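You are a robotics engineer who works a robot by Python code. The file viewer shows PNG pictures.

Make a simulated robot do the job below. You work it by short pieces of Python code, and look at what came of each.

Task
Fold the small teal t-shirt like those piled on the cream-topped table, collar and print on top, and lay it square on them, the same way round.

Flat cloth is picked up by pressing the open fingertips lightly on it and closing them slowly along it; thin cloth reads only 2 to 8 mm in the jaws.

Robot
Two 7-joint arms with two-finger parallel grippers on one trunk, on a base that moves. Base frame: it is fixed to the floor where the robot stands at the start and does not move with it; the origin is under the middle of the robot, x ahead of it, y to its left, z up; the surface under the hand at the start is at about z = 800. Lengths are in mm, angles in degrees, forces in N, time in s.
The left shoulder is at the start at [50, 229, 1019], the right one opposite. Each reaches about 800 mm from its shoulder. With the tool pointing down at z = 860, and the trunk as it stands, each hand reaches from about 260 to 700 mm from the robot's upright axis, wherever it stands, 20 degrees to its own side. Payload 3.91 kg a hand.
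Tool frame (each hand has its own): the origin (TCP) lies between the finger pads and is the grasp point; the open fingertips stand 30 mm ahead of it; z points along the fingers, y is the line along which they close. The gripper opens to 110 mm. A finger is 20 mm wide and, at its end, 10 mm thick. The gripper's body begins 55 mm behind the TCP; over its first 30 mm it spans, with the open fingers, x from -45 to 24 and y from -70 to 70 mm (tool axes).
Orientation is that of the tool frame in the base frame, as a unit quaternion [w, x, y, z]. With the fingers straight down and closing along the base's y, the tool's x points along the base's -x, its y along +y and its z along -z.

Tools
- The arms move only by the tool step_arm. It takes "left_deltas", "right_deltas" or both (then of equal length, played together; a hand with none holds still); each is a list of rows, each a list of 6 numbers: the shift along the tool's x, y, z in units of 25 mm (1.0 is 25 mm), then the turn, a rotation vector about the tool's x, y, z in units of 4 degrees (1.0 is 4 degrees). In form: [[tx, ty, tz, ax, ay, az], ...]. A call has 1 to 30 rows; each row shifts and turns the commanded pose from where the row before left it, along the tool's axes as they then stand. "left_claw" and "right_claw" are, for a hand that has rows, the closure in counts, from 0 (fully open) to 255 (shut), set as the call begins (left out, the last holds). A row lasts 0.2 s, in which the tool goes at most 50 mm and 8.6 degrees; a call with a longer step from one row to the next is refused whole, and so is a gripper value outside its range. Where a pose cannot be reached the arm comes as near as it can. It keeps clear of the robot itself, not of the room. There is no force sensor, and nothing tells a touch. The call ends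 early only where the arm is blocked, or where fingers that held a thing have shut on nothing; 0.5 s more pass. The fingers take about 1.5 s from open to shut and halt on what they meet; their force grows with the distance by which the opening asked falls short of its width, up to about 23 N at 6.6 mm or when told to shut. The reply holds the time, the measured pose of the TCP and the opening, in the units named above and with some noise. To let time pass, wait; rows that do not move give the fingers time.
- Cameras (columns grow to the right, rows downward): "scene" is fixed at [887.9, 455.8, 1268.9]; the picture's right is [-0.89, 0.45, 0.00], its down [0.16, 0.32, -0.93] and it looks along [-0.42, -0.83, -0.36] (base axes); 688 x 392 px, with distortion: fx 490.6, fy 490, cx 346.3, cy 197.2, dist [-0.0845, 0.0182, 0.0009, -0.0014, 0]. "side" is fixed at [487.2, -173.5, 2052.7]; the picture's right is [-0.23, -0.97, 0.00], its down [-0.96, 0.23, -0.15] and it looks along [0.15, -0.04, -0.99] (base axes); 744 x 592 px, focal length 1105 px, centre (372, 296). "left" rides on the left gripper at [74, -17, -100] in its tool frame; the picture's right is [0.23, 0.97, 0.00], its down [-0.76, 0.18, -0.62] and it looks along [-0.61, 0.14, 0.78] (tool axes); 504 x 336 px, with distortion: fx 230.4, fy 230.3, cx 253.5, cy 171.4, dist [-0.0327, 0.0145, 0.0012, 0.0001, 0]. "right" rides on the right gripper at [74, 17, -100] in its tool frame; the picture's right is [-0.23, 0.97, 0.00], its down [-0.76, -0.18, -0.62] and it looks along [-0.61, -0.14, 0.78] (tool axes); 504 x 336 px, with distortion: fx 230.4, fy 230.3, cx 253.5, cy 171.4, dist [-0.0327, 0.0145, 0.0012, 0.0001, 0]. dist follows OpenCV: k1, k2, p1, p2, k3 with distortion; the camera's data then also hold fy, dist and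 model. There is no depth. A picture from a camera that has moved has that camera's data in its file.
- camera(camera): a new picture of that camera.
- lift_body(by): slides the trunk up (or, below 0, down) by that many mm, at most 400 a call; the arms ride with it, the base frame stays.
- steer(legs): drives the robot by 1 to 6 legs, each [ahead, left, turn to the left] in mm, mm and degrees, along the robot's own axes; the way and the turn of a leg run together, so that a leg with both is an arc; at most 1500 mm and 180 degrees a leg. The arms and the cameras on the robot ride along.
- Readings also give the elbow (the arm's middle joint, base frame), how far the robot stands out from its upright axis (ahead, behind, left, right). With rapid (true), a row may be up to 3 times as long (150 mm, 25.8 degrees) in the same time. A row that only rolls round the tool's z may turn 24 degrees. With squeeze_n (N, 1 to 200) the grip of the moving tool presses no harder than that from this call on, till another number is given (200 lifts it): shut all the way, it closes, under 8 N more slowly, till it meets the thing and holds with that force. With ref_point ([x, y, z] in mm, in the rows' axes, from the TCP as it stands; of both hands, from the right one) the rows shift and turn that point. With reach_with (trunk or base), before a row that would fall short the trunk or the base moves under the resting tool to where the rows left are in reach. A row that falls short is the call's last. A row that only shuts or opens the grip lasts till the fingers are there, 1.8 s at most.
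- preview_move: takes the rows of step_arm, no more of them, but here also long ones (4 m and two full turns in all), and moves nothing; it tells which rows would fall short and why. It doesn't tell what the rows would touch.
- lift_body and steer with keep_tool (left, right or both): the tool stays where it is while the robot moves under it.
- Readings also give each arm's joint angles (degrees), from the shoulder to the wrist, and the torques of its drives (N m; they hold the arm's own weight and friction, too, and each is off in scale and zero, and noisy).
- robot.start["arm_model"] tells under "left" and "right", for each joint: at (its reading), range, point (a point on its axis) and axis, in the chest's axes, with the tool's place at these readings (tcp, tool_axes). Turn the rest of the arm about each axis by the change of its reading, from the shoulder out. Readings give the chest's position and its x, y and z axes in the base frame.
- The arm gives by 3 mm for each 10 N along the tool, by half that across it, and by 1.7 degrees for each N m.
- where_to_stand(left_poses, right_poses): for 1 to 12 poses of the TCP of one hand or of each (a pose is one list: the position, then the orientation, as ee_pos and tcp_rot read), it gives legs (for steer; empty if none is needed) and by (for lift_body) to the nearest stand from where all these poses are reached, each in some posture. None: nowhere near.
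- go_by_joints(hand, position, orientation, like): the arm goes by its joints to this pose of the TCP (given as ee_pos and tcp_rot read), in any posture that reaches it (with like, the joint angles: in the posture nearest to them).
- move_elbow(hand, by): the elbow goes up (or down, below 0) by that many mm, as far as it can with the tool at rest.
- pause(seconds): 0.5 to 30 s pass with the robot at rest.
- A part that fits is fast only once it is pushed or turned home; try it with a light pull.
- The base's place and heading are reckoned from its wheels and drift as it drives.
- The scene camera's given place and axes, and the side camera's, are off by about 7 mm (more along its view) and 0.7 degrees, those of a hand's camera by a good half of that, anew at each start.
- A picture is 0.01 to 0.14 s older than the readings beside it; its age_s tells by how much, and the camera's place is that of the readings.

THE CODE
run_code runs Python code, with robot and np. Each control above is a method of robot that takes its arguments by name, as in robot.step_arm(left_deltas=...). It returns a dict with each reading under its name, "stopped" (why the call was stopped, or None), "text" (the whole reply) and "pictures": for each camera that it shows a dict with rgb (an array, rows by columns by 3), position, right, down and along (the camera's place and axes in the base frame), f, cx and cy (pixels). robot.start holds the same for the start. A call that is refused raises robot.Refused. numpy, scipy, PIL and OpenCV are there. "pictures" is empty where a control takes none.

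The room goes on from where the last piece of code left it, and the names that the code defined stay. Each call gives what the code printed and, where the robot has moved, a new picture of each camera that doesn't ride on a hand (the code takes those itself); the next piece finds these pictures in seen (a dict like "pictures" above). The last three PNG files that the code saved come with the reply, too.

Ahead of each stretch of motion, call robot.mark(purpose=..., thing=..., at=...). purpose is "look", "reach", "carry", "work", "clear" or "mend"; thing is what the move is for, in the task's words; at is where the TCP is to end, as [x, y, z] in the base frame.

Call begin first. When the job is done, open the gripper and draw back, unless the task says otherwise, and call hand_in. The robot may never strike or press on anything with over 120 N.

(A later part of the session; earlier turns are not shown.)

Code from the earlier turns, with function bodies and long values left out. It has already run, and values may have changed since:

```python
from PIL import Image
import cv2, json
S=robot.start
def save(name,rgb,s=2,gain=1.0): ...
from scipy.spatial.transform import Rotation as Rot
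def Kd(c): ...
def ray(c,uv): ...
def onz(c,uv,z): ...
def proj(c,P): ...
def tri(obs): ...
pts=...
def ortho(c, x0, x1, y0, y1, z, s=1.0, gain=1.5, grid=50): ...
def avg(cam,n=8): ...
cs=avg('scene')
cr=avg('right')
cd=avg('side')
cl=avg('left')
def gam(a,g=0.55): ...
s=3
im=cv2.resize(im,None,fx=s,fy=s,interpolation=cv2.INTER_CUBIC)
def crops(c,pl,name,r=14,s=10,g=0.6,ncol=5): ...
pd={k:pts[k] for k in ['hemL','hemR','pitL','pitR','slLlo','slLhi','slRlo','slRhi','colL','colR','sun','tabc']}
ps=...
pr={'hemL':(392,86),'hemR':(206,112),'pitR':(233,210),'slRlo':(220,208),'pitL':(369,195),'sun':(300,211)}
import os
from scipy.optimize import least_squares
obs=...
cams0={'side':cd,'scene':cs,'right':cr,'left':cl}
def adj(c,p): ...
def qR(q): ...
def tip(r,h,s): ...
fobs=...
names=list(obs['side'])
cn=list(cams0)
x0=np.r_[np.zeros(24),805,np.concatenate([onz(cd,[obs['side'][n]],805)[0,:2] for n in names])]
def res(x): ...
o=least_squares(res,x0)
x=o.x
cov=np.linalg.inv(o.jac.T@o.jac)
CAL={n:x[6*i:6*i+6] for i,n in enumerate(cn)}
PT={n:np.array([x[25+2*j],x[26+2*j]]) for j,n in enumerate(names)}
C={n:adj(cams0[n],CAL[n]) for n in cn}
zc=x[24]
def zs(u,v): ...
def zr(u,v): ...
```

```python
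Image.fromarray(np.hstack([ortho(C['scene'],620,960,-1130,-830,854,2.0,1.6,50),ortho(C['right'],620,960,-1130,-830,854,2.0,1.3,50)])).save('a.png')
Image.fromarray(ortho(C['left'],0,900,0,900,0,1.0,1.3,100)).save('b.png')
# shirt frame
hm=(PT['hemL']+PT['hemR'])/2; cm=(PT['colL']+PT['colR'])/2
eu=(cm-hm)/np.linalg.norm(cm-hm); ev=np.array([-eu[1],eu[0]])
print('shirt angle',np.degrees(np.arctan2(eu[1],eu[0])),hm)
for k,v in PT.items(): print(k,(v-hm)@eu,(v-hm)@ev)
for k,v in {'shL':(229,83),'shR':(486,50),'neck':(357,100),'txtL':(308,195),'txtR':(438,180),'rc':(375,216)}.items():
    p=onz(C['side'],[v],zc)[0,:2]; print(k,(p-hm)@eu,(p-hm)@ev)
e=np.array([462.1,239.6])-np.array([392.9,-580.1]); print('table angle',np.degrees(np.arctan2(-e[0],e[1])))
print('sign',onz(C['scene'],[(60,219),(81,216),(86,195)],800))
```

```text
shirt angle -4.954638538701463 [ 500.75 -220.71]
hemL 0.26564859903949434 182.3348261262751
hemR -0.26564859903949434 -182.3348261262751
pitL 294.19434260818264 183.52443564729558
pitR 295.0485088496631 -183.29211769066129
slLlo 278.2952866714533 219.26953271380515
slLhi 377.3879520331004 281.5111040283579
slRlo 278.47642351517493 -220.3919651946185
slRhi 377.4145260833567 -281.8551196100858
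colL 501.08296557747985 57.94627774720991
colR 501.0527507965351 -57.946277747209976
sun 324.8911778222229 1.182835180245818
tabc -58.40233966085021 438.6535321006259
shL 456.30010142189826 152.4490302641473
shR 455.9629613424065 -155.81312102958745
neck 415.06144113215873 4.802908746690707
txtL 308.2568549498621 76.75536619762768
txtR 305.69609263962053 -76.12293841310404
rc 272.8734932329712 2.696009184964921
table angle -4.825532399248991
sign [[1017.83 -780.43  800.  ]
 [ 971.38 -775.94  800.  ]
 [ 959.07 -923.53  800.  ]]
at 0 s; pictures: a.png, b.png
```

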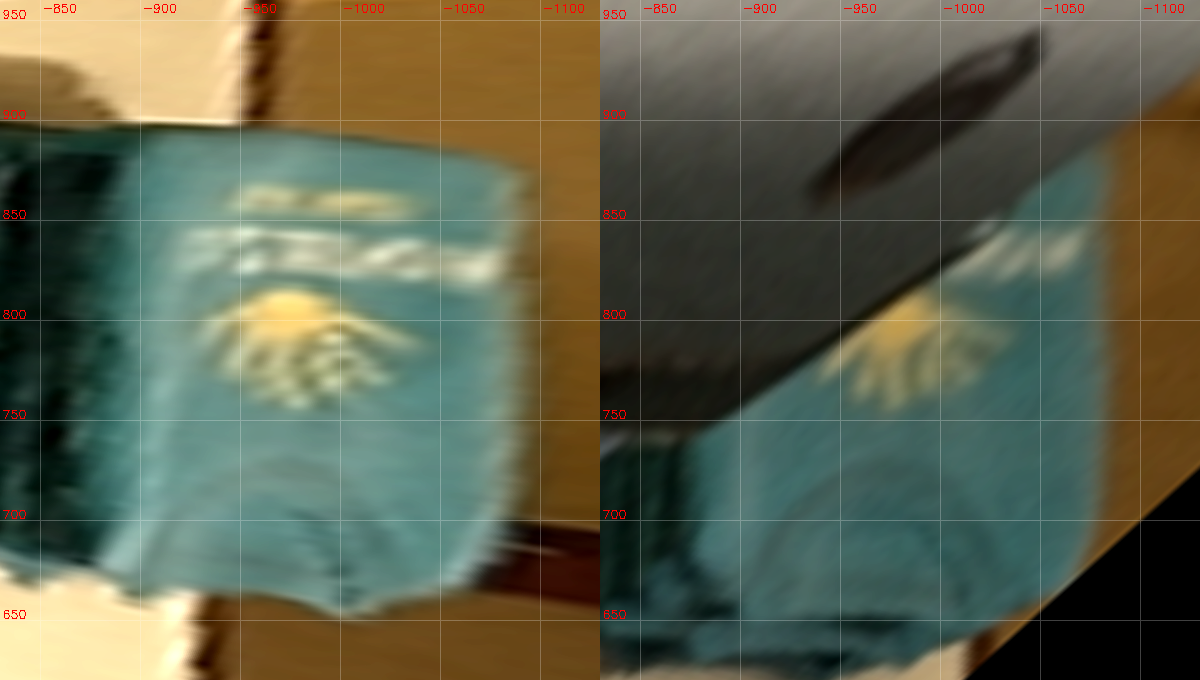

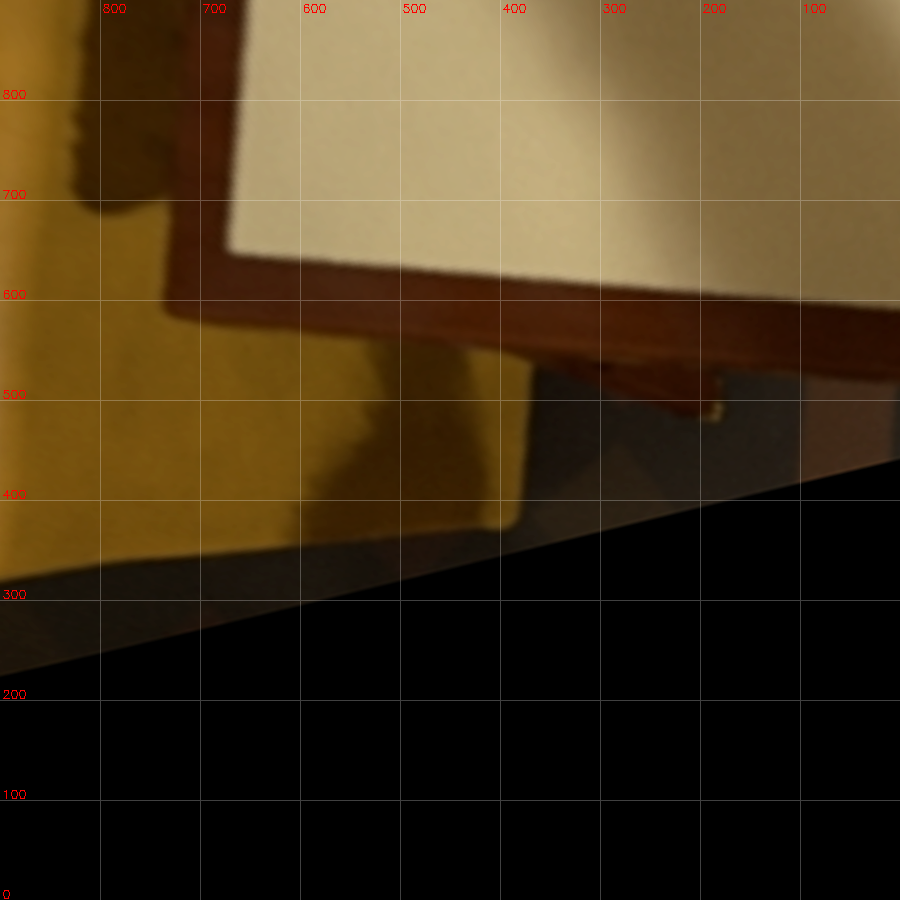

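```python
AM=S['arm_model']
def fk(h,q,full=False):
    m=AM[h]; Rm=np.eye(3); t=np.zeros(3); P=[];A=[]
    for i in range(7):
        a=np.array(m['axis'][i]);a=a/np.linalg.norm(a); p=np.array(m['point'][i])
        P.append(Rm@p+t);A.append(Rm@a)
        Ri=Rot.from_rotvec(a*np.radians(q[i]-m['at'][i])).as_matrix()
        t=Rm@(p-Ri@p)+t; Rm=Rm@Ri
    T=np.array(m['tool_axes']).T; U,_,Vt=np.linalg.svd(T); T=U@Vt
    out=(Rm@np.array(m['tcp'])+t,Rm@T)
    return out+(np.array(P),np.array(A)) if full else out
def ik(h,p,Rt,q0,it=60,center=0.0):
    rg=np.array(AM[h]['range'],float); q=np.array(q0,float); mid=rg.mean(1); hw=(rg[:,1]-rg[:,0])/2
    for k in range(it):
        x,Rm,P,A=fk(h,q,True)
        e=np.r_[p-x,200*Rot.from_matrix(Rt@Rm.T).as_rotvec()]
        J=np.vstack([np.cross(A,x-P).T,200*A.T])
        Ji=J.T@np.linalg.inv(J@J.T+50*np.eye(6))
        n=(q-mid)/hw
        dq=Ji@e+(np.eye(7)-np.linalg.pinv(J)@J)@(-center*n**5)*(k<it-8)
        dq=np.degrees(dq); dq*=min(1,12/max(abs(dq).max(),1e-9))
        q=np.clip(q+dq,rg[:,0]+2,rg[:,1]-2)
    x,Rm,P,A=fk(h,q,True)
    return q,np.linalg.norm(np.r_[p-x,200*Rot.from_matrix(Rt@Rm.T).as_rotvec()]),P
RD=np.array([[-1,0,0],[0,1,0],[0,0,-1.]])
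def Rx(a): return Rot.from_euler('x',a,degrees=True).as_matrix()
def Ry(a): return Rot.from_euler('y',a,degrees=True).as_matrix()
def Rz(a): return Rot.from_euler('z',a,degrees=True).as_matrix()
np.set_printoptions(precision=0,suppress=True,linewidth=150)
def chain(h,poses,q0,n=6,verbose=True):
    # poses: (name, fingertip xyz in robot frame, R, shoulder z)
    q=np.array(q0,float); x,Rm=fk(h,q)
    for nm,tp,Rt,sz in poses:
        p=np.array(tp,float)-30*Rt[:,2]-[0,0,sz]; rv=Rot.from_matrix(Rt@Rm.T).as_rotvec(); w=0
        for s in np.linspace(0,1,n+1)[1:]:
            q,e,P=ik(h,x+(p-x)*s,Rot.from_rotvec(rv*s).as_matrix()@Rm,q,20,0.15); w=max(w,e)
        x,Rm=p,Rt
        print(h,nm.ljust(8),q,'err %.0f/%.0f'%(e,w),'elbow',P[3]+[0,0,sz],'wrist',P[5]+[0,0,sz])
    return q
qL=S['left_joint angles']; qR0=S['right_joint angles']
T35=Ry(-35)@RD
print(T35[:,2])
for flipL in (0,180):
  F=Rz(flipL)
  print('flip',flipL)
  chain('left',[('half',(600,79,950),Ry(-17)@RD@Rz(flipL/2),1019),('pinch',(737,79,806),T35@F,1019),('lift',(737,79,1006),T35@F,1219),('hang',(700,215,1185),Ry(-20)@Rz(90)@T35@F,1219),('mid',(480,215,1000),Ry(-30)@Rz(90)@T35@F,1219),('laid',(272,215,820),Ry(-40)@Rz(90)@T35@F,1219)],qL)
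for flipR in (0,180,-180):
  F=Rz(flipR); print('flip',flipR)
  chain('right',[('half',(340,-100,950),RD@Rz(flipR/2),1019),('pinch',(300,79,800),RD@F,1019),('lift',(300,79,1000),RD@F,1219),('hang',(700,-215,1185),Ry(-20)@Rz(90)@RD@F,1219),('mid',(480,-215,1000),Ry(-30)@Rz(90)@RD@F,1219),('laid',(272,-215,820),Ry(-40)@Rz(90)@RD@F,1219)],qR0)
for y in (-100,-150,-200):
    r=ray(C['scene'],[(600,252),(556,305),(524,360),(511,372),(580,180),(586,130)]); o_=C['scene']['position']
    print(y,(o_+r*((y-o_[1])/r[:,1])[:,None])[:,[0,2]].tolist())
```

```text
[ 1.  0. -1.]
flip 0
left half     [ 111.   17.  -99.   68.  -83.   85. -129.] err 0/0 elbow [ 333.  299. 1126.] wrist [ 536.   79. 1160.]
left pinch    [  90.    6. -100.   43. -107.   57. -134.] err 0/0 elbow [ 360.  242. 1018.] wrist [611.  79. 986.]
left lift     [  90.    6. -100.   43. -107.   57. -134.] err 0/0 elbow [ 360.  242. 1217.] wrist [ 611.   79. 1186.]
left hang     [ 104.  -11. -104.    5. -111.   92.  -73.] err 7/7 elbow [ 344.  151. 1285.] wrist [ 630.   91. 1353.]
left mid      [ 108.  -21. -109.    4. -115.   65. -170.] err 572/770 elbow [ 320.  100. 1302.] wrist [ 586.   -8. 1391.]
left laid     [ 123.  -21. -108.    4. -115.   70. -170.] err 862/982 elbow [ 290.  100. 1369.] wrist [ 524.   -8. 1523.]
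flip 180
left half     [ 107.   17.  -91.   68.  -90.   89. -170.] err 170/170 elbow [ 339.  301. 1106.] wrist [ 535.   79. 1160.]
left pinch    [  99.    6. -120.   49.  -92.   48. -170.] err 484/484 elbow [ 358.  242. 1056.] wrist [602.  80. 988.]
left lift     [  97.    4. -118.   44.  -91.   50. -170.] err 498/501 elbow [ 359.  235. 1247.] wrist [ 609.   80. 1186.]
left hang     [ 106.   -9. -121.   10.  -93.   91. -170.] err 281/435 elbow [ 345.  165. 1291.] wrist [ 630.   93. 1353.]
left mid      [ 117.   19. -134.  112. -106.   85. -170.] err 0/202 elbow [ 322.  315. 1342.] wrist [ 390.   89. 1156.]
left laid     [  76.    5. -145.  126. -133.  109. -115.] err 6/6 elbow [ 347.  245. 1130.] wrist [157.  85. 961.]
flip 0
right half     [ -43.  145.   69.  117.  -53.   80. -106.] err 11/11 elbow [ 237. -392. 1206.] wrist [ 343. -112. 1173.]
right pinch    [-64. 145.  75. 119. -78.  67. -70.] err 217/217 elbow [ 290. -391. 1130.] wrist [ 365. -103. 1087.]
right lift     [-64. 145.  75. 119. -78.  67. -70.] err 217/217 elbow [ 290. -391. 1330.] wrist [ 365. -103. 1287.]
right hang     [ -64.  145.   83.   41.  -79.   84. -170.] err 366/366 elbow [ 290. -391. 1333.] wrist [ 569. -378. 1443.]
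right mid      [ -42.  145.   24.  124. -114.   36. -170.] err 28/281 elbow [ 238. -400. 1398.] wrist [ 370. -227. 1191.]
right laid     [ -64.  145.    5.  142. -162.  108.  -92.] err 330/330 elbow [ 288. -405. 1313.] wrist [ 220. -261. 1058.]
flip 180
right half     [-42. 145.  68. 117. -52.  79. -17.] err 13/13 elbow [ 234. -392. 1210.] wrist [ 344. -114. 1174.]
right pinch    [-64. 145.  75. 119. -78.  67. 110.] err 217/217 elbow [ 290. -391. 1130.] wrist [ 365. -103. 1087.]
right lift     [-64. 145.  75. 119. -78.  67. 110.] err 217/217 elbow [ 290. -391. 1330.] wrist [ 365. -103. 1287.]
right hang     [-64. 145.  70.  45. -74.  79. -67.] err 164/168 elbow [ 291. -391. 1329.] wrist [ 583. -369. 1398.]
right mid      [ -51.  137.   36.  124. -115.   48.   -3.] err 0/80 elbow [ 242. -431. 1356.] wrist [ 370. -215. 1191.]
right laid     [ -64.  145.    5.  142. -162.  108.   88.] err 328/328 elbow [ 288. -405. 1313.] wrist [ 220. -261. 1058.]
flip -180
right half     [ -64.  144.   97.  118.  -65.   98. -170.] err 61/61 elbow [ 285. -394. 1136.] wrist [ 326. -102. 1194.]
right pinch    [ -64.  145.   90.  117.  -73.   69. -170.] err 429/429 elbow [ 289. -390. 1135.] wrist [ 344.  -96. 1160.]
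right lift     [ -64.  145.   91.  117.  -72.   70. -170.] err 431/431 elbow [ 288. -390. 1336.] wrist [ 342.  -96. 1367.]
right hang     [-64. 145.  70.  45. -74.  79. -67.] err 164/649 elbow [ 291. -391. 1329.] wrist [ 583. -369. 1398.]
right mid      [ -51.  137.   36.  124. -115.   48.   -3.] err 0/80 elbow [ 242. -431. 1356.] wrist [ 370. -215. 1191.]
right laid     [ -64.  145.    5.  142. -162.  108.   88.] err 328/328 elbow [ 288. -405. 1313.] wrist [ 220. -261. 1058.]
-100 [[4.932369992764052, 783.7325509099201], [117.36760964340567, 688.7091354234616], [186.20071880816988, 573.7819376175579], [219.92739734219606, 556.0689729471663], [115.79907749407084, 963.1320154653201], [123.38370134200898, 1059.0759780048652]]
-150 [[-75.0363461064386, 739.5371511634235], [47.64558489688375, 635.8538563295945], [122.75174178803911, 510.45286465261745], [159.55207290966166, 491.1256437892173], [45.934105884439646, 935.2860355968542], [54.20994807137424, 1039.9737707680986]]
-200 [[-155.0050622056409, 695.341751416927], [-22.076439849638405, 582.9985772357273], [59.302764767908116, 447.123791687677], [99.17674847712749, 426.18231463126847], [-23.930865725191552, 907.4400557283882], [-14.963805199260378, 1020.8715635313322]]
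at 0 s; pictures: none, as the robot has not moved
```

```python
np.set_printoptions(precision=2,suppress=True,linewidth=150)
Z={}
for h in ('left','right'):
    x,Rm,P,A=fk(h,np.zeros(7),True); Z[h]=(x,Rm,P,A); print(h,x,'\n',Rm,'\n',np.c_[P,A])
```

```text
left [  50.08  229.08 -800.02] 
 [[-1.  0. -0.]
 [ 0.  1.  0.]
 [ 0.  0. -1.]] 
 [[  50.    164.6     0.      0.     -1.      0.  ]
 [  50.    229.      0.      1.      0.     -0.  ]
 [  49.96  228.99  -93.01    0.     -0.      1.  ]
 [  69.91  229.01 -310.03    0.     -1.     -0.  ]
 [  49.95  229.1  -406.04    0.     -0.      1.  ]
 [  49.98  229.12 -610.01   -0.     -1.     -0.  ]
 [  50.01  229.1  -665.01   -0.     -0.      1.  ]]
right [  50.13 -228.98 -800.08] 
 [[-1. -0. -0.]
 [-0.  1.  0.]
 [ 0.  0. -1.]] 
 [[  50.   -164.6     0.      0.     -1.      0.  ]
 [  50.   -229.      0.     -1.      0.      0.  ]
 [  50.03 -228.98  -93.01   -0.      0.     -1.  ]
 [  69.97 -228.99 -310.      0.     -1.     -0.  ]
 [  50.02 -228.99 -406.03    0.      0.     -1.  ]
 [  50.03 -228.96 -610.07    0.     -1.     -0.  ]
 [  50.08 -228.99 -665.07   -0.      0.     -1.  ]]
at 0 s; pictures: none, as the robot has not moved
```

```python
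RG=np.array(AM['left']['range'],float)
SW=np.arange(-180,180,4.)
def wrap(a): return (a+180)%360-180
def allik(h,tcp,Rt):
    # tcp in chest frame. returns q[branch,swivel,7], elbow[swivel,3]
    s=1 if h=='left' else -1
    Sh=np.array([50,229*s,0.]); W=np.array(tcp)-190*Rt[:,2]-Sh; d=np.linalg.norm(W)
    l1=np.hypot(310,20);l2=np.hypot(300,20)
    c=(d*d-l1*l1-l2*l2)/(2*l1*l2)
    if abs(c)>1: return None,None,d
    q4=np.degrees(np.arccos(c)+np.arctan(20/310)+np.arctan(20/300))
    E0=np.array([20,0,-310.]); W0=E0+Ry(-q4)@np.array([-20,0,-300.])
    a=W0/d; b=E0-a*(E0@a); b/=np.linalg.norm(b); M0=np.c_[a,b,np.cross(a,b)]
    a1=W/d; dn=np.array([0,0,-1.]); b1=dn-a1*(dn@a1); b1/=np.linalg.norm(b1); M1=np.c_[a1,b1,np.cross(a1,b1)]
    R3=Rot.from_rotvec(np.outer(np.radians(SW*s),a1))*Rot.from_matrix(M1@M0.T)
    e=R3.as_euler('YXZ',degrees=True)
    sh=[np.c_[-e[:,0],s*e[:,1],s*e[:,2]],np.c_[wrap(-e[:,0]+180),wrap(180-s*e[:,1]),wrap(s*e[:,2]+180)]]
    w=((R3*Rot.from_matrix(Ry(-q4))).inv()*Rot.from_matrix(Rt@RD.T)).as_euler('ZYZ',degrees=True)
    wr=[np.c_[s*w[:,0],-w[:,1],s*w[:,2]],np.c_[wrap(s*w[:,0]+180),w[:,1],wrap(s*w[:,2]+180)]]
    Q=np.array([np.c_[a_,np.full(len(SW),q4),b_] for a_ in sh for b_ in wr])
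    return Q,R3.apply(E0)+Sh,d
def marg(Q): return np.minimum(Q-RG[:,0],RG[:,1]-Q).min(-1)
import warnings; warnings.filterwarnings('ignore')
def plan(h,poses,n=5,show=True,brs=(0,1)):
    L=[];prev=None
    for nm,tp,Rt,sz in poses:
        p=np.array(tp,float)-30*Rt[:,2]-[0,0,sz]
        if prev is None: L.append((nm,p,Rt,sz))
        else:
            rv=Rot.from_matrix(Rt@prev[1].T).as_rotvec()
            for s in np.linspace(0,1,n+1)[1:]: L.append((nm if s==1 else None,prev[0]+(p-prev[0])*s,Rot.from_rotvec(rv*s).as_matrix()@prev[1],sz))
        prev=(p,Rt)
    sol=[allik(h,p,Rt) for _,p,Rt,_ in L]
    for (nm,*_),s_ in zip(L,sol):
        if s_[0] is None: print(h,'out of reach',nm,s_[2]); return
    for br in brs:
        V=None;B=[]
        for k,(Q,E,d) in enumerate(sol):
            m=marg(Q[br]); c=np.exp(-np.clip(m,-40,60)/6)+1e-2*np.clip(abs(wrap(SW+60))-20,0,None)/30+ 5*(E[:,2]+L[k][3]<900)
            if V is None: V=c
            else:
                D=abs(Q[br][:,None]-sol[k-1][0][br][None]).max(-1)
                T=V[None]+1e-5*D**2+1e4*(D>60); B.append(T.argmin(1)); V=T.min(1)+c
        i=V.argmin(); idx=[i]
        for b in B[::-1]: i=b[i]; idx.append(i)
        idx=idx[::-1]
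        mm=min(marg(s_[0][br][i]) for s_,i in zip(sol,idx))
        print(h,'branch',br,'cost %.1f min margin %.0f'%(V.min(),mm))
        if show and V.min()<300:
            for (nm,p,Rt,sz),s_,i in zip(L,sol,idx):
                if nm:
                    ok=SW[marg(s_[0][br])>2]
                    print('   ',nm.ljust(7),s_[0][br][i].round().astype(int),'sw',SW[i],(ok.min(),ok.max()) if len(ok) else None,'d %.0f'%s_[2],'elb',(s_[1][i]+[0,0,sz]).round().astype(int))
np.set_printoptions(legacy='1.25')
for h in ('left','right'):
    Q,E,d=allik(h,np.array(S[h+'_ee_pos'])-[0,0,1018.7],qR(S[h+'_tcp_rot']).as_matrix())
    D=abs(Q-np.array(S[h+'_joint angles'])).max(-1); b,i=np.unravel_index(D.argmin(),D.shape); print(h,b,SW[i],Q[b,i])
for fl in (0,180):
  F=Rz(fl); print('flip',fl)
  plan('left',[('pinch',(737,79,806),T35@F,1019),('lift',(737,79,1006),T35@F,1219),('hang',(690,215,1185),Ry(-30)@Rz(90)@T35@F,1219),('mid',(480,215,1000),Ry(-35)@Rz(90)@T35@F,1219),('laid',(272,215,820),Ry(-40)@Rz(90)@T35@F,1219)])
  plan('right',[('pinch',(300,79,800),RD@F,1019),('lift',(300,79,1000),RD@F,1219),('hang',(690,-215,1185),Ry(-30)@Rz(90)@RD@F,1219),('mid',(480,-215,1000),Ry(-35)@Rz(90)@RD@F,1219),('laid',(272,-215,820),Ry(-40)@Rz(90)@RD@F,1219)])
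```

```text
left 1 116.0 [ 126.2    10.78 -103.94   68.75  -54.71   97.16 -123.67]
right 3 120.0 [ -16.21  140.9    41.87   88.28  -40.76  102.22 -149.6 ]
flip 0
left branch 0 cost 2.8 min margin 6
    pinch   [ 76   4 -62  43  41 -69  37] sw 60.0 (-20.0, 144.0) d 581 elb [354 232 955]
    lift    [ 78   5 -66  43  44 -68  38] sw 64.0 (-20.0, 144.0) d 581 elb [ 355  235 1161]
    hang    [  80  -11  -10   44  -34 -103   99] sw 8.0 (-16.0, 148.0) d 580 elb [ 353  166 1188]
    mid     [  19  -15  -18  115  -55 -105   90] sw -8.0 (-12.0, 144.0) d 363 elb [163 143 943]
    laid    [-37  -3 -29 126 -68 -75 129] sw -36.0 (-56.0, 104.0) d 315 elb [-122  202  962]
left branch 1 cost 2.5 min margin 3
    pinch   [  78    5  -66   43 -136   68 -142] sw 64.0 (-12.0, 144.0) d 581 elb [355 235 961]
    lift    [  79    5  -70   43 -133   67 -141] sw 68.0 (-12.0, 144.0) d 581 elb [ 356  238 1167]
    hang    [ 113    5 -120   44  -99   87  -46] sw 124.0 (-16.0, 148.0) d 580 elb [ 339  237 1334]
    mid     [ 109   24 -125  115 -117   95   13] sw 120.0 (-12.0, 144.0) d 363 elb [ 327  342 1302]
    laid    [  73    9 -143  126 -136  112   62] sw 104.0 (-56.0, 104.0) d 315 elb [ 341  266 1116]
right branch 0 cost 4.2 min margin 1
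    pinch   [ 92   1 -91 107  91 -88 105] sw 92.0 (64.0, 164.0) d 397 elb [ 360 -215 1028]
    lift    [ 92   1 -91 107  91 -88 105] sw 92.0 (64.0, 164.0) d 397 elb [ 360 -215 1228]
    hang    [103  27 -83  58  77 -82 -59] sw 84.0 (-140.0, 140.0) d 553 elb [ 328 -351 1286]
    mid     [ 38  45 -38 127  37 -97 -39] sw 56.0 (-20.0, 124.0) d 307 elb [ 203 -441 1052]
    laid    [ -49  -19    4  140    5  -52 -111] sw -28.0 (-28.0, 112.0) d 245 elb [-158 -132 1009]
right branch 1 cost 4792.0 min margin -45
flip 180
left branch 0 cost 2.5 min margin 3
    pinch   [  76    4  -62   43   41  -69 -143] sw 60.0 (-12.0, 144.0) d 581 elb [354 232 955]
    lift    [  78    5  -66   43   44  -68 -142] sw 64.0 (-12.0, 144.0) d 581 elb [ 355  235 1161]
    hang    [ 113    5 -120   44   81  -87  -46] sw 124.0 (-16.0, 148.0) d 580 elb [ 339  237 1334]
    mid     [ 109   24 -125  115   63  -95   13] sw 120.0 (-12.0, 144.0) d 363 elb [ 327  342 1302]
    laid    [  73    9 -143  126   44 -112   62] sw 104.0 (-56.0, 104.0) d 315 elb [ 341  266 1116]
left branch 1 cost 6.7 min margin 4
    pinch   [ 65 -19   9  43 158  73   9] sw -16.0 (-20.0, 144.0) d 581 elb [324 129 912]
    lift    [ 65 -19   9  43 158  73   9] sw -16.0 (-20.0, 144.0) d 581 elb [ 324  129 1112]
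    hang    [ 80 -11 -10  44 146 103  99] sw 8.0 (-16.0, 148.0) d 580 elb [ 353  166 1188]
    mid     [ 19 -15 -18 115 125 105  90] sw -8.0 (-12.0, 144.0) d 363 elb [163 143 943]
    laid    [-37  -3 -29 126 112  75 129] sw -36.0 (-56.0, 104.0) d 315 elb [-122  202  962]
right branch 0 cost 4780.2 min margin -45
right branch 1 cost 30.6 min margin -16
    pinch   [ 92   1 -91 107 -89  88 105] sw 92.0 (64.0, 164.0) d 397 elb [ 360 -215 1028]
    lift    [ 92   1 -91 107 -89  88 105] sw 92.0 (64.0, 164.0) d 397 elb [ 360 -215 1228]
    hang    [ 103   27  -83   58 -103   82  -59] sw 84.0 (-140.0, 140.0) d 553 elb [ 328 -351 1286]
    mid     [  38   45  -38  127 -143   97  -39] sw 56.0 (28.0, 124.0) d 307 elb [ 203 -441 1052]
    laid    [ -47  -30    9  140 -170   53 -126] sw -40.0 (32.0, 100.0) d 245 elb [-135  -79 1020]
at 0 s; pictures: none, as the robot has not moved
```

```python
def rng(h,tp,Rt,sz):
    Q,E,d=allik(h,np.array(tp,float)-30*Rt[:,2]-[0,0,sz],Rt)
    if Q is None: return 'far %.0f'%d
    out=['d%.0f'%d]
    for br in (0,1):
        m=marg(Q[br]); ok=SW[m>4]; out.append('b%d:%s m%.0f'%(br,(int(ok.min()),int(ok.max())) if len(ok) else None,m.max()))
    return ' '.join(out)
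for y0 in (40,79,120):
  for t in (30,35):
    for sz in (1019,1080):
        print(y0,t,sz,'L',rng('left',(747,y0,806),Ry(-t)@RD,sz),'| R',rng('right',(309,y0,800),RD,sz))
y0=70; sz=1060; top=1280
for tl in (15,):
  Tl=Ry(-tl)@RD
  plan('left',[('pinch',(747,y0,806),T35,sz),('lift',(747,y0,806+top-sz),T35,top),('hang',(700,275,1185),Ry(-25)@Rz(90)@Tl,top),('mid',(490,275,1000),Ry(-30)@Rz(90)@Tl,top),('laid',(282,275,820),Ry(-35)@Rz(90)@Tl,top),
     ('up',(300,275,920),Ry(-20)@Rz(90)@RD,top),('Bhov',(615,190,930),Rz(90)@RD,top),('Btop',(460,190,1080),Ry(-15)@Rz(90)@RD,top),('Bend',(305,190,830),Ry(-30)@Rz(90)@RD,top)])
  plan('right',[('pinch',(309,y0,800),RD,sz),('lift',(309,y0,800+top-sz),RD,top),('hang',(700,-155,1185),Ry(-25)@Rz(90)@RD,top),('mid',(490,-155,1000),Ry(-30)@Rz(90)@RD,top),('laid',(282,-155,820),Ry(-35)@Rz(90)@RD,top),
     ('up',(300,-155,920),Ry(-20)@Rz(90)@RD,top),('Bhov',(520,-155,930),Rz(90)@RD,top),('Btop',(460,-155,950),Ry(-15)@Rz(90)@RD,top),('Bend',(400,-155,830),Ry(-30)@Rz(90)@RD,top)])
for yaw in (0,180):
    for y in (-100,-50,0,50,100):
        print('C yaw',yaw,'y',y,'L near',rng('left',(330,y,810),Rz(yaw)@RD,1200),'| R far',rng('right',(480,y,810),Rz(yaw)@RD,1200))
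```

```text
40 30 1019 L far 617 | R d373 b0:(68, 168) m31 b1:(68, 168) m31
40 30 1080 L far 622 | R d378 b0:(60, 160) m31 b1:(60, 160) m31
40 35 1019 L d602 b0:(-4, 144) m18 b1:(36, 144) m18 | R d373 b0:(68, 168) m31 b1:(68, 168) m31
40 35 1080 L d609 b0:(-8, 140) m14 b1:(40, 140) m14 | R d378 b0:(60, 160) m31 b1:(60, 160) m31
79 30 1019 L d606 b0:(-24, 144) m20 b1:(32, 144) m20 | R d402 b0:(64, 160) m25 b1:(64, 160) m25
79 30 1080 L far 612 | R d407 b0:(56, 152) m25 b1:(56, 152) m25
79 35 1019 L d591 b0:(-16, 144) m27 b1:(36, 144) m27 | R d402 b0:(64, 160) m25 b1:(64, 160) m25
79 35 1080 L d598 b0:(-20, 140) m24 b1:(36, 140) m24 | R d407 b0:(56, 152) m25 b1:(56, 152) m25
120 30 1019 L d597 b0:(-32, 140) m28 b1:(32, 140) m24 | R d435 b0:(64, 148) m17 b1:(64, 148) m17
120 30 1080 L d603 b0:(-140, 140) m25 b1:(32, 140) m22 | R d439 b0:(56, 140) m17 b1:(56, 140) m17
120 35 1019 L d582 b0:(-24, 140) m33 b1:(36, 140) m33 | R d435 b0:(64, 148) m17 b1:(64, 148) m17
120 35 1080 L d589 b0:(-28, 140) m31 b1:(36, 140) m31 | R d439 b0:(56, 140) m17 b1:(56, 140) m17
left branch 0 cost 5.0 min margin 2
    pinch   [ 77   0 -71  32  47 -60  36] sw 68.0 (-24.0, 144.0) d 597 elb [354 207 998]
    lift    [ 77   0 -71  32  47 -60  36] sw 68.0 (-24.0, 144.0) d 597 elb [ 354  207 1218]
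    hang    [ 99  24 -88  51  68 -85 120] sw 88.0 (-140.0, 140.0) d 569 elb [ 338  335 1326]
    mid     [ 50  52 -61 118  34 -94 149] sw 72.0 (-24.0, 100.0) d 347 elb [ 212  463 1155]
    laid    [-41  -3  -1 127 -21 -52 100] sw -8.0 (-28.0, 120.0) d 307 elb [-138  211 1033]
    up      [ -20    3   11  142    9 -103   85] sw 8.0 (-16.0, 104.0) d 237 elb [-37 246 982]
    Bhov    [ 72  17 -76  44  72 -83 116] sw 76.0 (-140.0, 140.0) d 581 elb [ 339  301 1191]
    Btop    [ 74  48 -68 116  71 -97 153] sw 76.0 (56.0, 132.0) d 355 elb [ 264  448 1226]
    Bend    [-34  -6  -5 129  -8 -65  90] sw -16.0 (-32.0, 116.0) d 300 elb [-106  195 1013]
left branch 1 cost 35.8 min margin -12
    pinch   [  77    0  -71   32 -133   60 -144] sw 68.0 (-20.0, 144.0) d 597 elb [354 207 998]
    lift    [  78    0  -75   32 -129   59 -143] sw 72.0 (-20.0, 144.0) d 597 elb [ 355  209 1222]
    hang    [  99   24  -88   51 -112   85  -60] sw 88.0 (-140.0, 140.0) d 569 elb [ 338  335 1326]
    mid     [  84   55 -102  118 -135   81  -15] sw 96.0 (-24.0, 128.0) d 347 elb [ 241  473 1255]
    laid    [  76   32 -157  127 -175   87   52] sw 136.0 (-16.0, 68.0) d 307 elb [ 303  388 1196]
    up      [  51   80  -92  142 -148   66  -14] sw 100.0 (28.0, 112.0) d 237 elb [ 107  531 1232]
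    Bhov    [  72   17  -76   44 -108   83  -64] sw 76.0 (-140.0, 140.0) d 581 elb [ 339  301 1191]
    Btop    [  89   50  -87  116 -103   87  -24] sw 88.0 (56.0, 132.0) d 355 elb [ 263  455 1278]
    Bend    [  84   26 -155  129 -174   71   53] sw 132.0 None d 300 elb [ 328  359 1231]
right branch 0 cost 3.8 min margin 3
    pinch   [ 85   3 -93 106  84 -88 103] sw 88.0 (60.0, 160.0) d 398 elb [ 359 -226 1031]
    lift    [ 85   3 -93 106  84 -88 103] sw 88.0 (60.0, 160.0) d 398 elb [ 359 -226 1251]
    hang    [ 97  16 -82  49  76 -81 -57] sw 84.0 (-32.0, 144.0) d 572 elb [ 350 -298 1322]
    mid     [ 54  42 -65 118  38 -89 -25] sw 68.0 (-20.0, 136.0) d 350 elb [ 251 -422 1142]
    laid    [-41  -3 -14 127 -18 -53 -78] sw -28.0 (-48.0, 104.0) d 308 elb [-138 -209 1034]
    up      [ -16    7  -22  141   -8 -105  -70] sw 0.0 (-28.0, 124.0) d 244 elb [ -16 -257  978]
    Bhov    [ 75  31 -90  80  78 -80 -40] sw 88.0 (-24.0, 140.0) d 493 elb [ 317 -370 1207]
    Btop    [ 65  43 -82 111  56 -82 -22] sw 80.0 (-20.0, 136.0) d 379 elb [ 270 -424 1179]
    Bend    [-11   7 -19 115  -8 -75 -69] sw 4.0 (-28.0, 124.0) d 361 elb [  12 -259  973]
right branch 1 cost 4765.2 min margin -41
C yaw 0 y -100 L near d464 b0:(24, 132) m21 b1:(24, 132) m21 | R far d480 b0:(-16, 136) m44 b1:(24, 136) m44
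C yaw 0 y -50 L near d430 b0:(32, 144) m30 b1:(32, 144) m30 | R far d496 b0:(-12, 140) m40 b1:(24, 140) m40
C yaw 0 y 0 L near d400 b0:(36, 144) m38 b1:(36, 144) m38 | R far d516 b0:(-4, 140) m32 b1:(24, 140) m32
C yaw 0 y 50 L near d373 b0:(40, 136) m32 b1:(40, 136) m32 | R far d540 b0:(4, 140) m23 b1:(24, 140) m23
C yaw 0 y 100 L near d352 b0:(40, 132) m27 b1:(40, 132) m27 | R far d567 b0:(24, 128) m13 b1:(24, 128) m13
C yaw 180 y -100 L near d464 b0:(24, 132) m21 b1:(24, 132) m21 | R far d480 b0:(16, 136) m44 b1:(24, 136) m44
C yaw 180 y -50 L near d430 b0:(32, 144) m30 b1:(32, 144) m30 | R far d496 b0:(-12, 140) m40 b1:(24, 140) m40
C yaw 180 y 0 L near d400 b0:(36, 144) m38 b1:(36, 144) m38 | R far d516 b0:(-4, 140) m32 b1:(24, 140) m32
C yaw 180 y 50 L near d373 b0:(40, 136) m32 b1:(40, 136) m32 | R far d540 b0:(4, 140) m23 b1:(24, 140) m23
C yaw 180 y 100 L near d352 b0:(40, 132) m27 b1:(40, 132) m27 | R far d567 b0:(24, 128) m13 b1:(24, 128) m13
at 0 s; pictures: none, as the robot has not moved
```

```python
def sol(h,tp,Rt,sz,sw,br=0):
    Q,E,d=allik(h,np.array(tp,float)-30*Rt[:,2]-[0,0,sz],Rt); i=np.argmin(abs(SW-sw)); return Q[br,i]
def Rq(Rm):
    q=Rot.from_matrix(Rm).as_quat(); return [float(q[3]),float(q[0]),float(q[1]),float(q[2])]
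RLp=T35@Rz(180); RRp=RD
tpL=np.array([735,100,900.]); tpR=np.array([309,100,900.])
gL=sol('left',tpL,RLp,1019,76); gR=sol('right',tpR,RRp,1019,96)
np.set_printoptions(precision=0)
for h,q0,q1 in (('left',qL,gL),('right',qR0,gR)):
    print(h,q1)
    for s in np.linspace(0,1,9):
        x,Rm,P,A=fk(h,np.array(q0)*(1-s)+q1*s,True); print('  ',x+[0,0,1019],'wrist',P[5]+[0,0,1019],'elb',P[3]+[0,0,1019])
print(robot.where_to_stand(left_poses=[list(np.r_[hm+eu*452-ev*101,830])+Rq(Rz(-4.95)@RLp)],right_poses=[list(np.r_[hm+eu*22-ev*101,830])+Rq(Rz(-4.95)@RRp)]))
```

```text
left [  90.    9.  -75.   46.   59.  -73. -143.]
   [ 482.   32. 1057.] wrist [ 481.   33. 1247.] elb [ 302.  269. 1196.]
   [ 489.  -59. 1071.] wrist [ 498.   36. 1235.] elb [ 315.  267. 1177.]
   [ 513. -122. 1123.] wrist [ 514.   41. 1222.] elb [ 326.  266. 1157.]
   [ 565. -139. 1185.] wrist [ 532.   47. 1205.] elb [ 335.  264. 1137.]
   [ 638. -109. 1220.] wrist [ 549.   55. 1186.] elb [ 343.  263. 1115.]
   [ 714.  -48. 1203.] wrist [ 565.   64. 1164.] elb [ 350.  262. 1093.]
   [ 763.   20. 1131.] wrist [ 581.   75. 1140.] elb [ 355.  261. 1071.]
   [ 765.   73. 1027.] wrist [ 596.   87. 1112.] elb [ 358.  260. 1049.]
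   [718. 100. 925.] wrist [ 609.  100. 1080.] elb [ 359.  259. 1026.]
right [103.  -2. -83.  98. 104. -94. 102.]
   [ 390. -276. 1145.] wrist [ 389. -277. 1335.] elb [ 135. -415. 1253.]
   [ 409. -312. 1180.] wrist [ 343. -430. 1313.] elb [  73. -485. 1194.]
   [ 438. -378. 1228.] wrist [ 322. -528. 1232.] elb [  50. -528. 1105.]
   [ 489. -453. 1224.] wrist [ 351. -547. 1134.] elb [  76. -538. 1013.]
   [ 579. -441. 1159.] wrist [ 417. -483. 1069.] elb [ 144. -516.  947.]
   [ 649. -282. 1092.] wrist [ 475. -351. 1063.] elb [ 231. -464.  926.]
   [ 605.  -50. 1049.] wrist [ 480. -185. 1098.] elb [ 310. -387.  955.]
   [452. 101. 993.] wrist [ 416.  -23. 1132.] elb [ 354. -294. 1018.]
   [309. 100. 930.] wrist [ 309.  100. 1120.] elb [ 350. -197. 1093.]
{'stopped': None, 'text': 'legs: [[225.0, -375.0, 0.0], [0.0, 0.0, -30.0]]\nby: 0.0', 'legs': [[225.0, -375.0, 0.0], [0.0, 0.0, -30.0]], 'by': 0.0, 'pictures': {}}
at 0 s; pictures: scene, side
```

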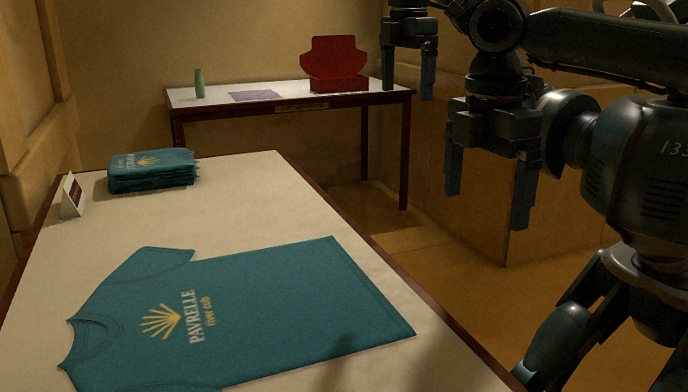

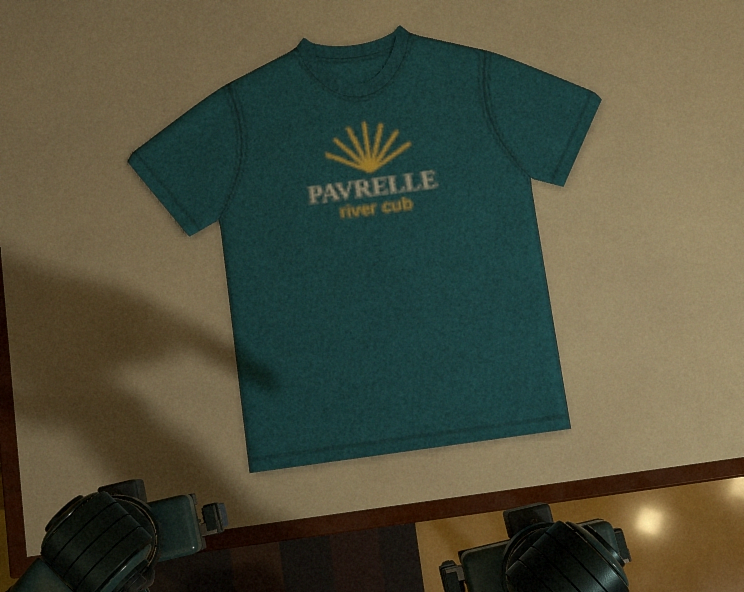

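```python
np.set_printoptions(precision=1)
def w2(p,pose=(199.3-1.8,-375.2-21,-4.95)):
    return (Rz(pose[2])@np.array(p,float)+[pose[0],pose[1],0])
st=S
def show(r,keys=('ee_pos','finger_gap','joint angles')):
    print('t',r['time'],'stopped',r['stopped'],'base',r['robot x, y, heading'],'chest',r['chest position'],'out',r['stands out'])
    for h in ('left','right'): print(' ',h,*[r[h+'_'+k] for k in keys])
robot.mark(purpose='reach',thing='small teal t-shirt, shoulder on its side fold line',at=[float(v) for v in np.r_[hm+eu*443-ev*101,830]])
tpL=np.array([725,100,900.]); gL=sol('left',tpL,RLp,1019,76)
try:
    st=robot.go_by_joints(hand='left',position=list(tpL-30*RLp[:,2]),orientation=Rq(RLp),like=list(gL)); show(st)
    robot.mark(purpose='reach',thing='small teal t-shirt, hem on its side fold line',at=[float(v) for v in np.r_[hm+eu*22-ev*101,830]])
    tpR=np.array([309,-20,920.]); gR=sol('right',tpR,RRp,1019,96)
    st=robot.go_by_joints(hand='right',position=list(tpR-30*RRp[:,2]),orientation=Rq(RRp),like=list(gR)); show(st)
except robot.Refused as e: print('refused',e)
a=avg('left',4); b=avg('right',4)
save('l.png',gam(a['rgb'],0.7),2); save('r.png',gam(b['rgb'],0.6),2)
```

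```text
t 4.5 stopped None base [1.7, 0.9, 0.1] chest [0.0, 0.1, 1019.1] out [730.0, 300.0, 340.0, 490.0]
  left [707.1, 100.4, 924.6] 110.0 [89.2, 11.4, -73.8, 51.9, 57.0, -74.7, -140.1]
  right [390.4, -276.7, 1144.0] 110.0 [-16.6, 140.5, 42.7, 88.3, -41.2, 102.6, -149.2]
refused it found no way there; nothing moved
at 4 s; pictures: scene, side, l.png, r.png
```

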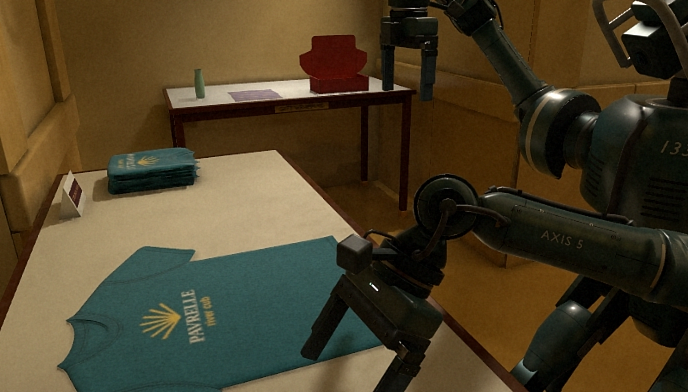

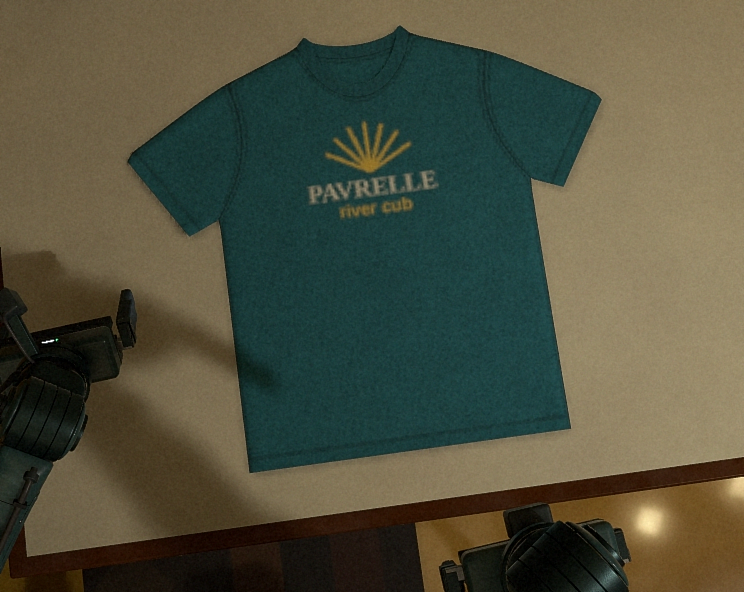

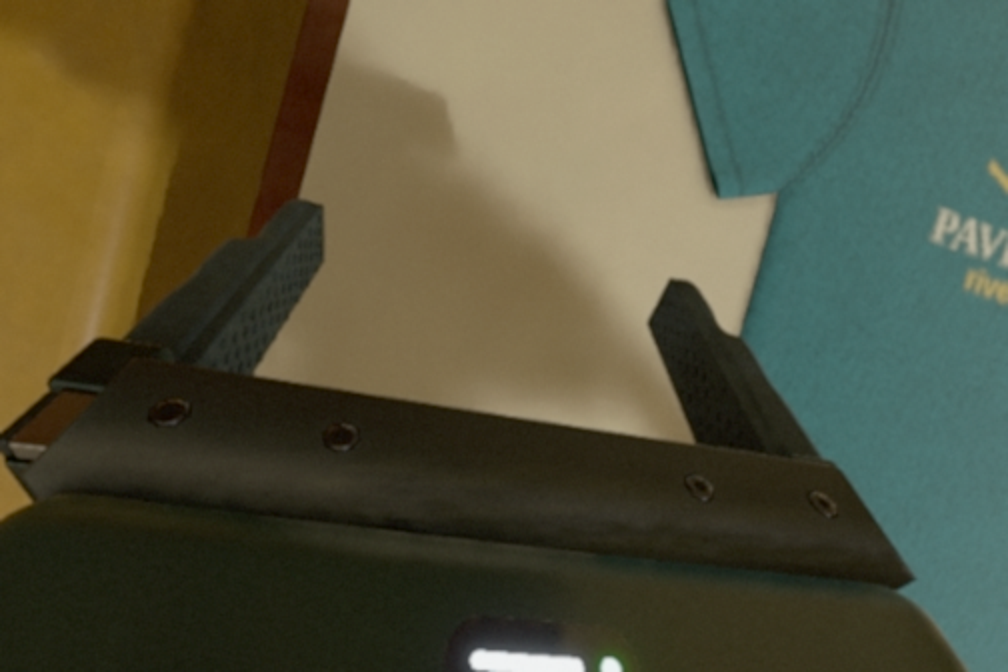

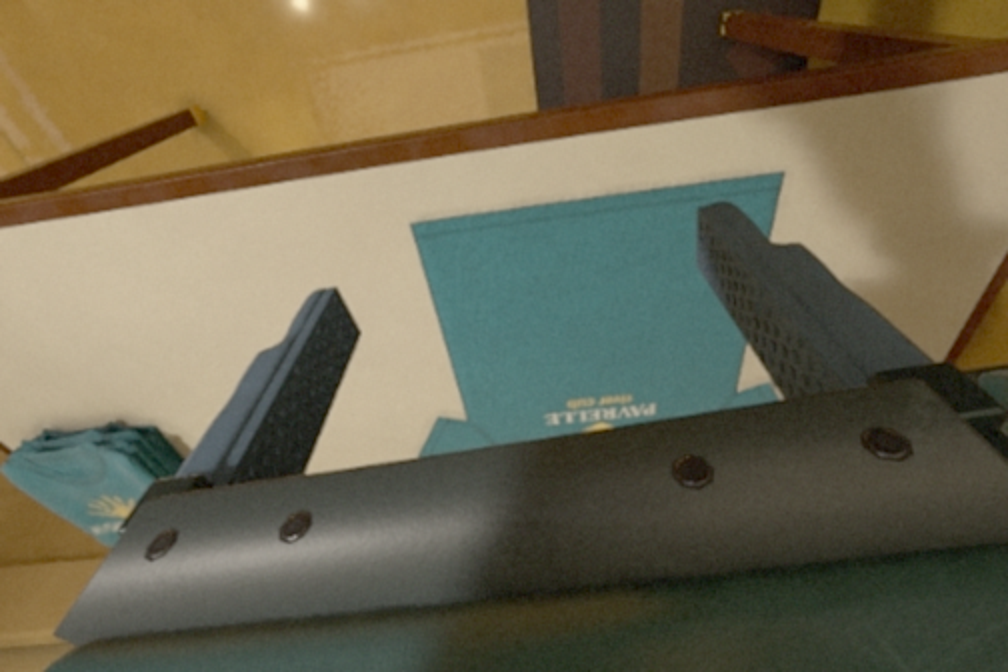

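```python
cal_extra=[('left',a,st)]
q0=np.array(st['right_joint angles'])
def dev(q0,q1,h='right'):
    X=np.array([fk(h,q0*(1-s)+q1*s)[0] for s in np.linspace(0,1,13)])
    a_,b_=X[0],X[-1]; t=np.clip((X-a_)@(b_-a_)/((b_-a_)@(b_-a_)),0,1)
    return np.linalg.norm(X-a_-np.outer(t,b_-a_),axis=1).max(), min(a_[2],b_[2])-X[:,2].min(), np.linalg.norm(np.diff(X,axis=0),axis=1).sum()
print('refused one',dev(q0,gR))
rs=np.random.RandomState(0); out=[]
goal=np.array([309,100,860.])
for k in range(1500):
    tp=np.array([rs.uniform(300,620),rs.uniform(-400,0),rs.uniform(900,1100)])
    Rt=Rx(rs.uniform(0,45))@Ry(-rs.uniform(0,40))@Rz(rs.uniform(0,120))@RD
    Q,E,d=allik('right',tp-30*Rt[:,2]-[0,0,1019],Rt)
    if Q is None: continue
    i=np.argmin(abs(SW-rs.uniform(50,130))); q=Q[0,i]
    if marg(q)<10 or q[1]>75 or q[5]>-25: continue
    dv,sk,ln=dev(q0,q)
    if dv<170 and sk<35: out.append((ln+np.linalg.norm(tp-goal)+1.0*np.degrees(Rot.from_matrix(Rt@RD.T).magnitude()),dv,tp,Rt,q,SW[i]))
out.sort(key=lambda t:t[0])
for o_ in out[:10]: print(round(o_[0]),round(o_[1]),o_[2],o_[3][:,2].round(2).tolist(),o_[4],o_[5])
```

```text
refused one (202.422261931852, 0.0, 939.4479998048196)
833 123 [391.9 -48.1 957. ] [0.37, 0.63, -0.69] [ 141.6   49.2 -126.1  133.4  101.9  -29.    50.2] 116.0
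874 138 [ 447.9 -144.7  920.4] [0.53, 0.43, -0.73] [ 90.5  65.2 -76.6 131.3  78.1 -62.5  57.1] 84.0
901 151 [468.  -99.8 966.7] [0.57, 0.55, -0.62] [ 76.2  55.5 -56.  127.6  74.5 -65.8  79.3] 72.0
911 151 [408.  -49.7 923.4] [0.59, 0.15, -0.79] [108.9  33.2 -89.8 132.5  71.4 -84.4  44.2] 100.0
927 157 [ 384.4 -116.9  910.3] [0.29, 0.26, -0.92] [100.7  52.1 -80.7 130.6  92.3 -81.2  74. ] 88.0
936 169 [497.  -13.4 919.6] [0.57, 0.44, -0.69] [102.4  37.7 -93.3 118.3  65.4 -57.2  61.6] 96.0
936 152 [ 404.2  -73.2 1014.4] [0.61, 0.31, -0.73] [ 147.4   43.2 -113.4  132.5   93.   -55.    48.3] 120.0
937 140 [ 399.  -147.3  926. ] [0.32, 0.48, -0.82] [ 145.3   61.1 -133.3  130.2  112.2  -46.2   30.1] 108.0
938 157 [448.2 -35.9 959.2] [0.42, 0.6, -0.68] [ 89.4  47.5 -70.8 123.3  82.3 -61.9  18.7] 80.0
940 135 [420.2 -73.8 903.1] [0.42, 0.39, -0.82] [ 136.    42.  -126.3  130.1   89.1  -40.2  -24.6] 120.0
at 4 s; pictures: none, as the robot has not moved
```

```python
best=[]
for tx in (0,10,20,30):
  for yaw in (0,20,40):
    for y in (-60,-20,20):
      for sw in (96,104,112):
        tp=np.array([315,y,915.]); Rt=Rx(tx)@Rz(yaw)@RD; q=sol('right',tp,Rt,1019,sw); dv=dev(q0,q)
        if dv[0]<175 and marg(q)>12: best.append((tx*2+yaw*.7+(sw-96)*1.5-y*.2,tx,yaw,y,sw,dv[0],q))
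best.sort(key=lambda t:t[0])
for b_ in best[:5]: print(b_)
_,tx,yaw,y,sw,_,q=best[0]
tp=np.array([315,y,915.]); Rt=Rx(tx)@Rz(yaw)@RD
try:
    st=robot.go_by_joints(hand='right',position=list(tp-30*Rt[:,2]),orientation=Rq(Rt),like=list(q)); show(st)
    b=avg('right',4); save('r.png',gam(b['rgb'],0.6),2)
except robot.Refused as e: print('refused',e)
```

```text
(32.0, 10, 0, -60, 96, 173.15830255658057, array([108.7,  36.4, -85.5, 125.2, 111.3, -83.8,  90.1]))
(44.0, 10, 0, -60, 104, 166.9860172013529, array([117.4,  36.4, -94.6, 125.2, 115.3, -77.2,  87.2]))
(44.0, 20, 0, -20, 96, 165.47103743361862, array([107.5,  35.9, -86.2, 125.7, 109.5, -73. ,  90.8]))
(46.0, 10, 20, -60, 96, 173.15577461132065, array([108.7,  36.4, -85.5, 125.2, 111.3, -83.8,  70.1]))
(52.0, 20, 0, -60, 96, 154.70015748994834, array([110. ,  44.5, -88.8, 128.9, 112.5, -72.9,  84.9]))
t 10.0 stopped None base [1.7, 0.9, 0.1] chest [0.0, 0.1, 1018.2] out [730.0, 300.0, 340.0, 460.0]
  left [707.3, 100.3, 924.6] 110.0 [89.0, 11.2, -73.1, 51.9, 56.5, -75.0, -140.3]
  right [314.9, -65.6, 944.8] 110.0 [107.0, 36.3, -83.5, 125.1, 110.9, -85.5, 90.6]
at 10 s; pictures: scene, side, r.png
```

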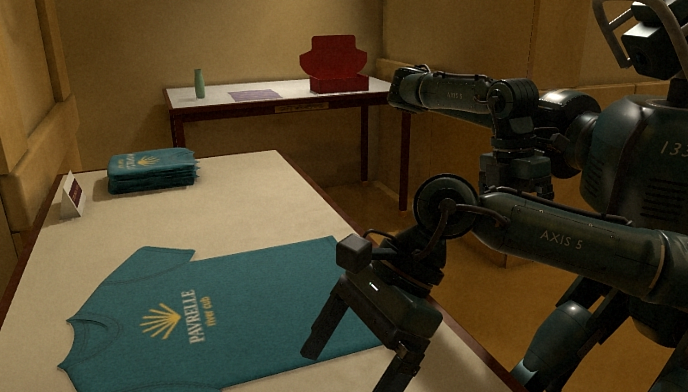

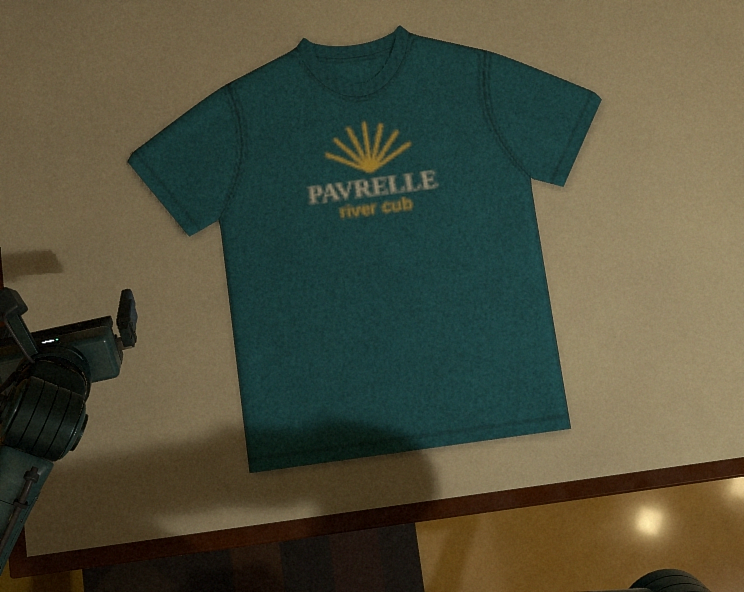

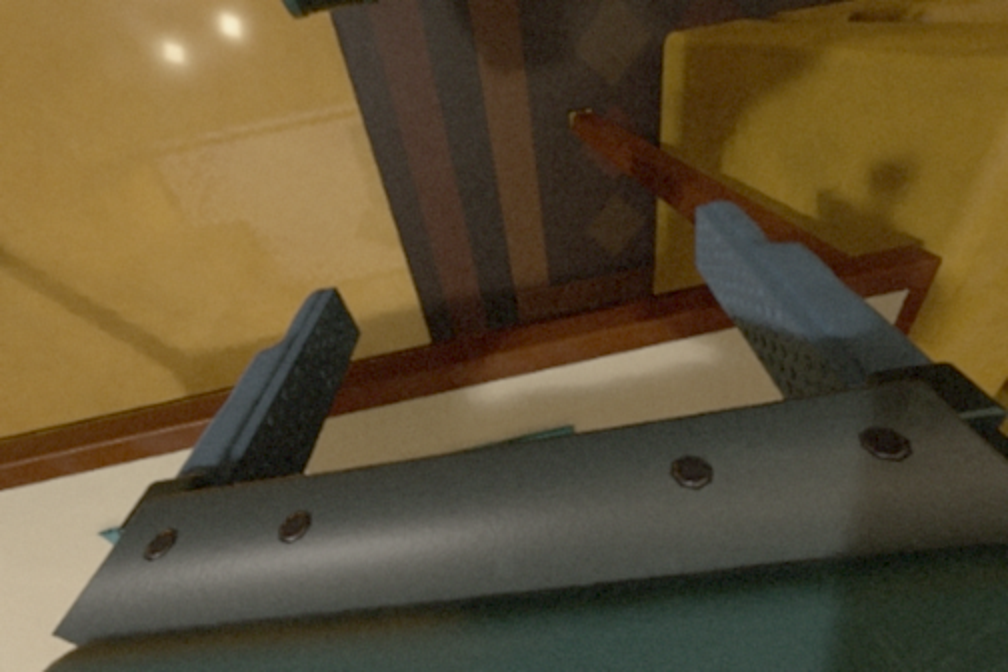

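```python
def handcal(h,c,r):
    # correction of the hand camera expressed in the tool frame
    R0=qR(S[h+'_tcp_rot']).as_matrix(); R1=qR(r[h+'_tcp_rot']).as_matrix(); M=R1@R0.T
    return adj(c,np.r_[M@CAL[h][:3],M@CAL[h][3:]])
bR=handcal('right',b,st); aL=handcal('left',a,cal_extra[0][2])
for z in (0,100,200,430): print(z,onz(bR,[(147,8),(188,1),(141,0)],z).tolist())
print('leg foot',onz(bR,[(285,58),(296,55)],0))
print('left cam check',onz(aL,[(358,98),(388,96.5)],zc),PT['slLlo'],PT['pitL'])
print('right cam check',onz(bR,[(287,213),(453,145)],zc-2),PT['hemL'],PT['tabc'])
crops(a,{'slLlo':(358,98),'pitL':(388,96.5),'f1':(161,103),'f2':(325,160)},'a.png',ncol=4)
crops(b,{'hemL':(287,213),'tabc':(453,145),'foot':(155,8),'f1':(349,104)},'b.png',ncol=4)
```

```text
0 [[192.45365339934017, -269.0770904111585, 0.0], [208.4633976995852, -122.9227889392403, 0.0], [166.60224977136323, -277.2884136886071, 0.0]]
100 [[197.48016529251925, -249.8224903815979, 100.0], [211.95327505348362, -117.69625478595671, 100.0], [174.11001051890577, -257.2456809615659, 100.00000000000011]]
200 [[202.50667718569838, -230.56789035203735, 200.0], [215.4431524073821, -112.4697206326731, 200.0], [181.6177712664483, -237.20294823452474, 200.0]]
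430 [[214.06765454001032, -186.28231028404804, 430.0], [223.4698703213485, -100.4486920801208, 430.0], [198.88562098579615, -191.10466296233005, 430.0]]
leg foot [[492.6 193.2   0. ]
 [493.8 242.4   0. ]]
left cam check [[799.9 -25.  803.3]
 [810.  -61.6 803.3]] [796.9 -26.3] [809.7 -63.3]
right cam check [[521.6 -40.8 801.3]
 [485.1 221.1 801.3]] [516.8 -39.1] [480.5 221.4]
at 10 s; pictures: a.png, b.png
```

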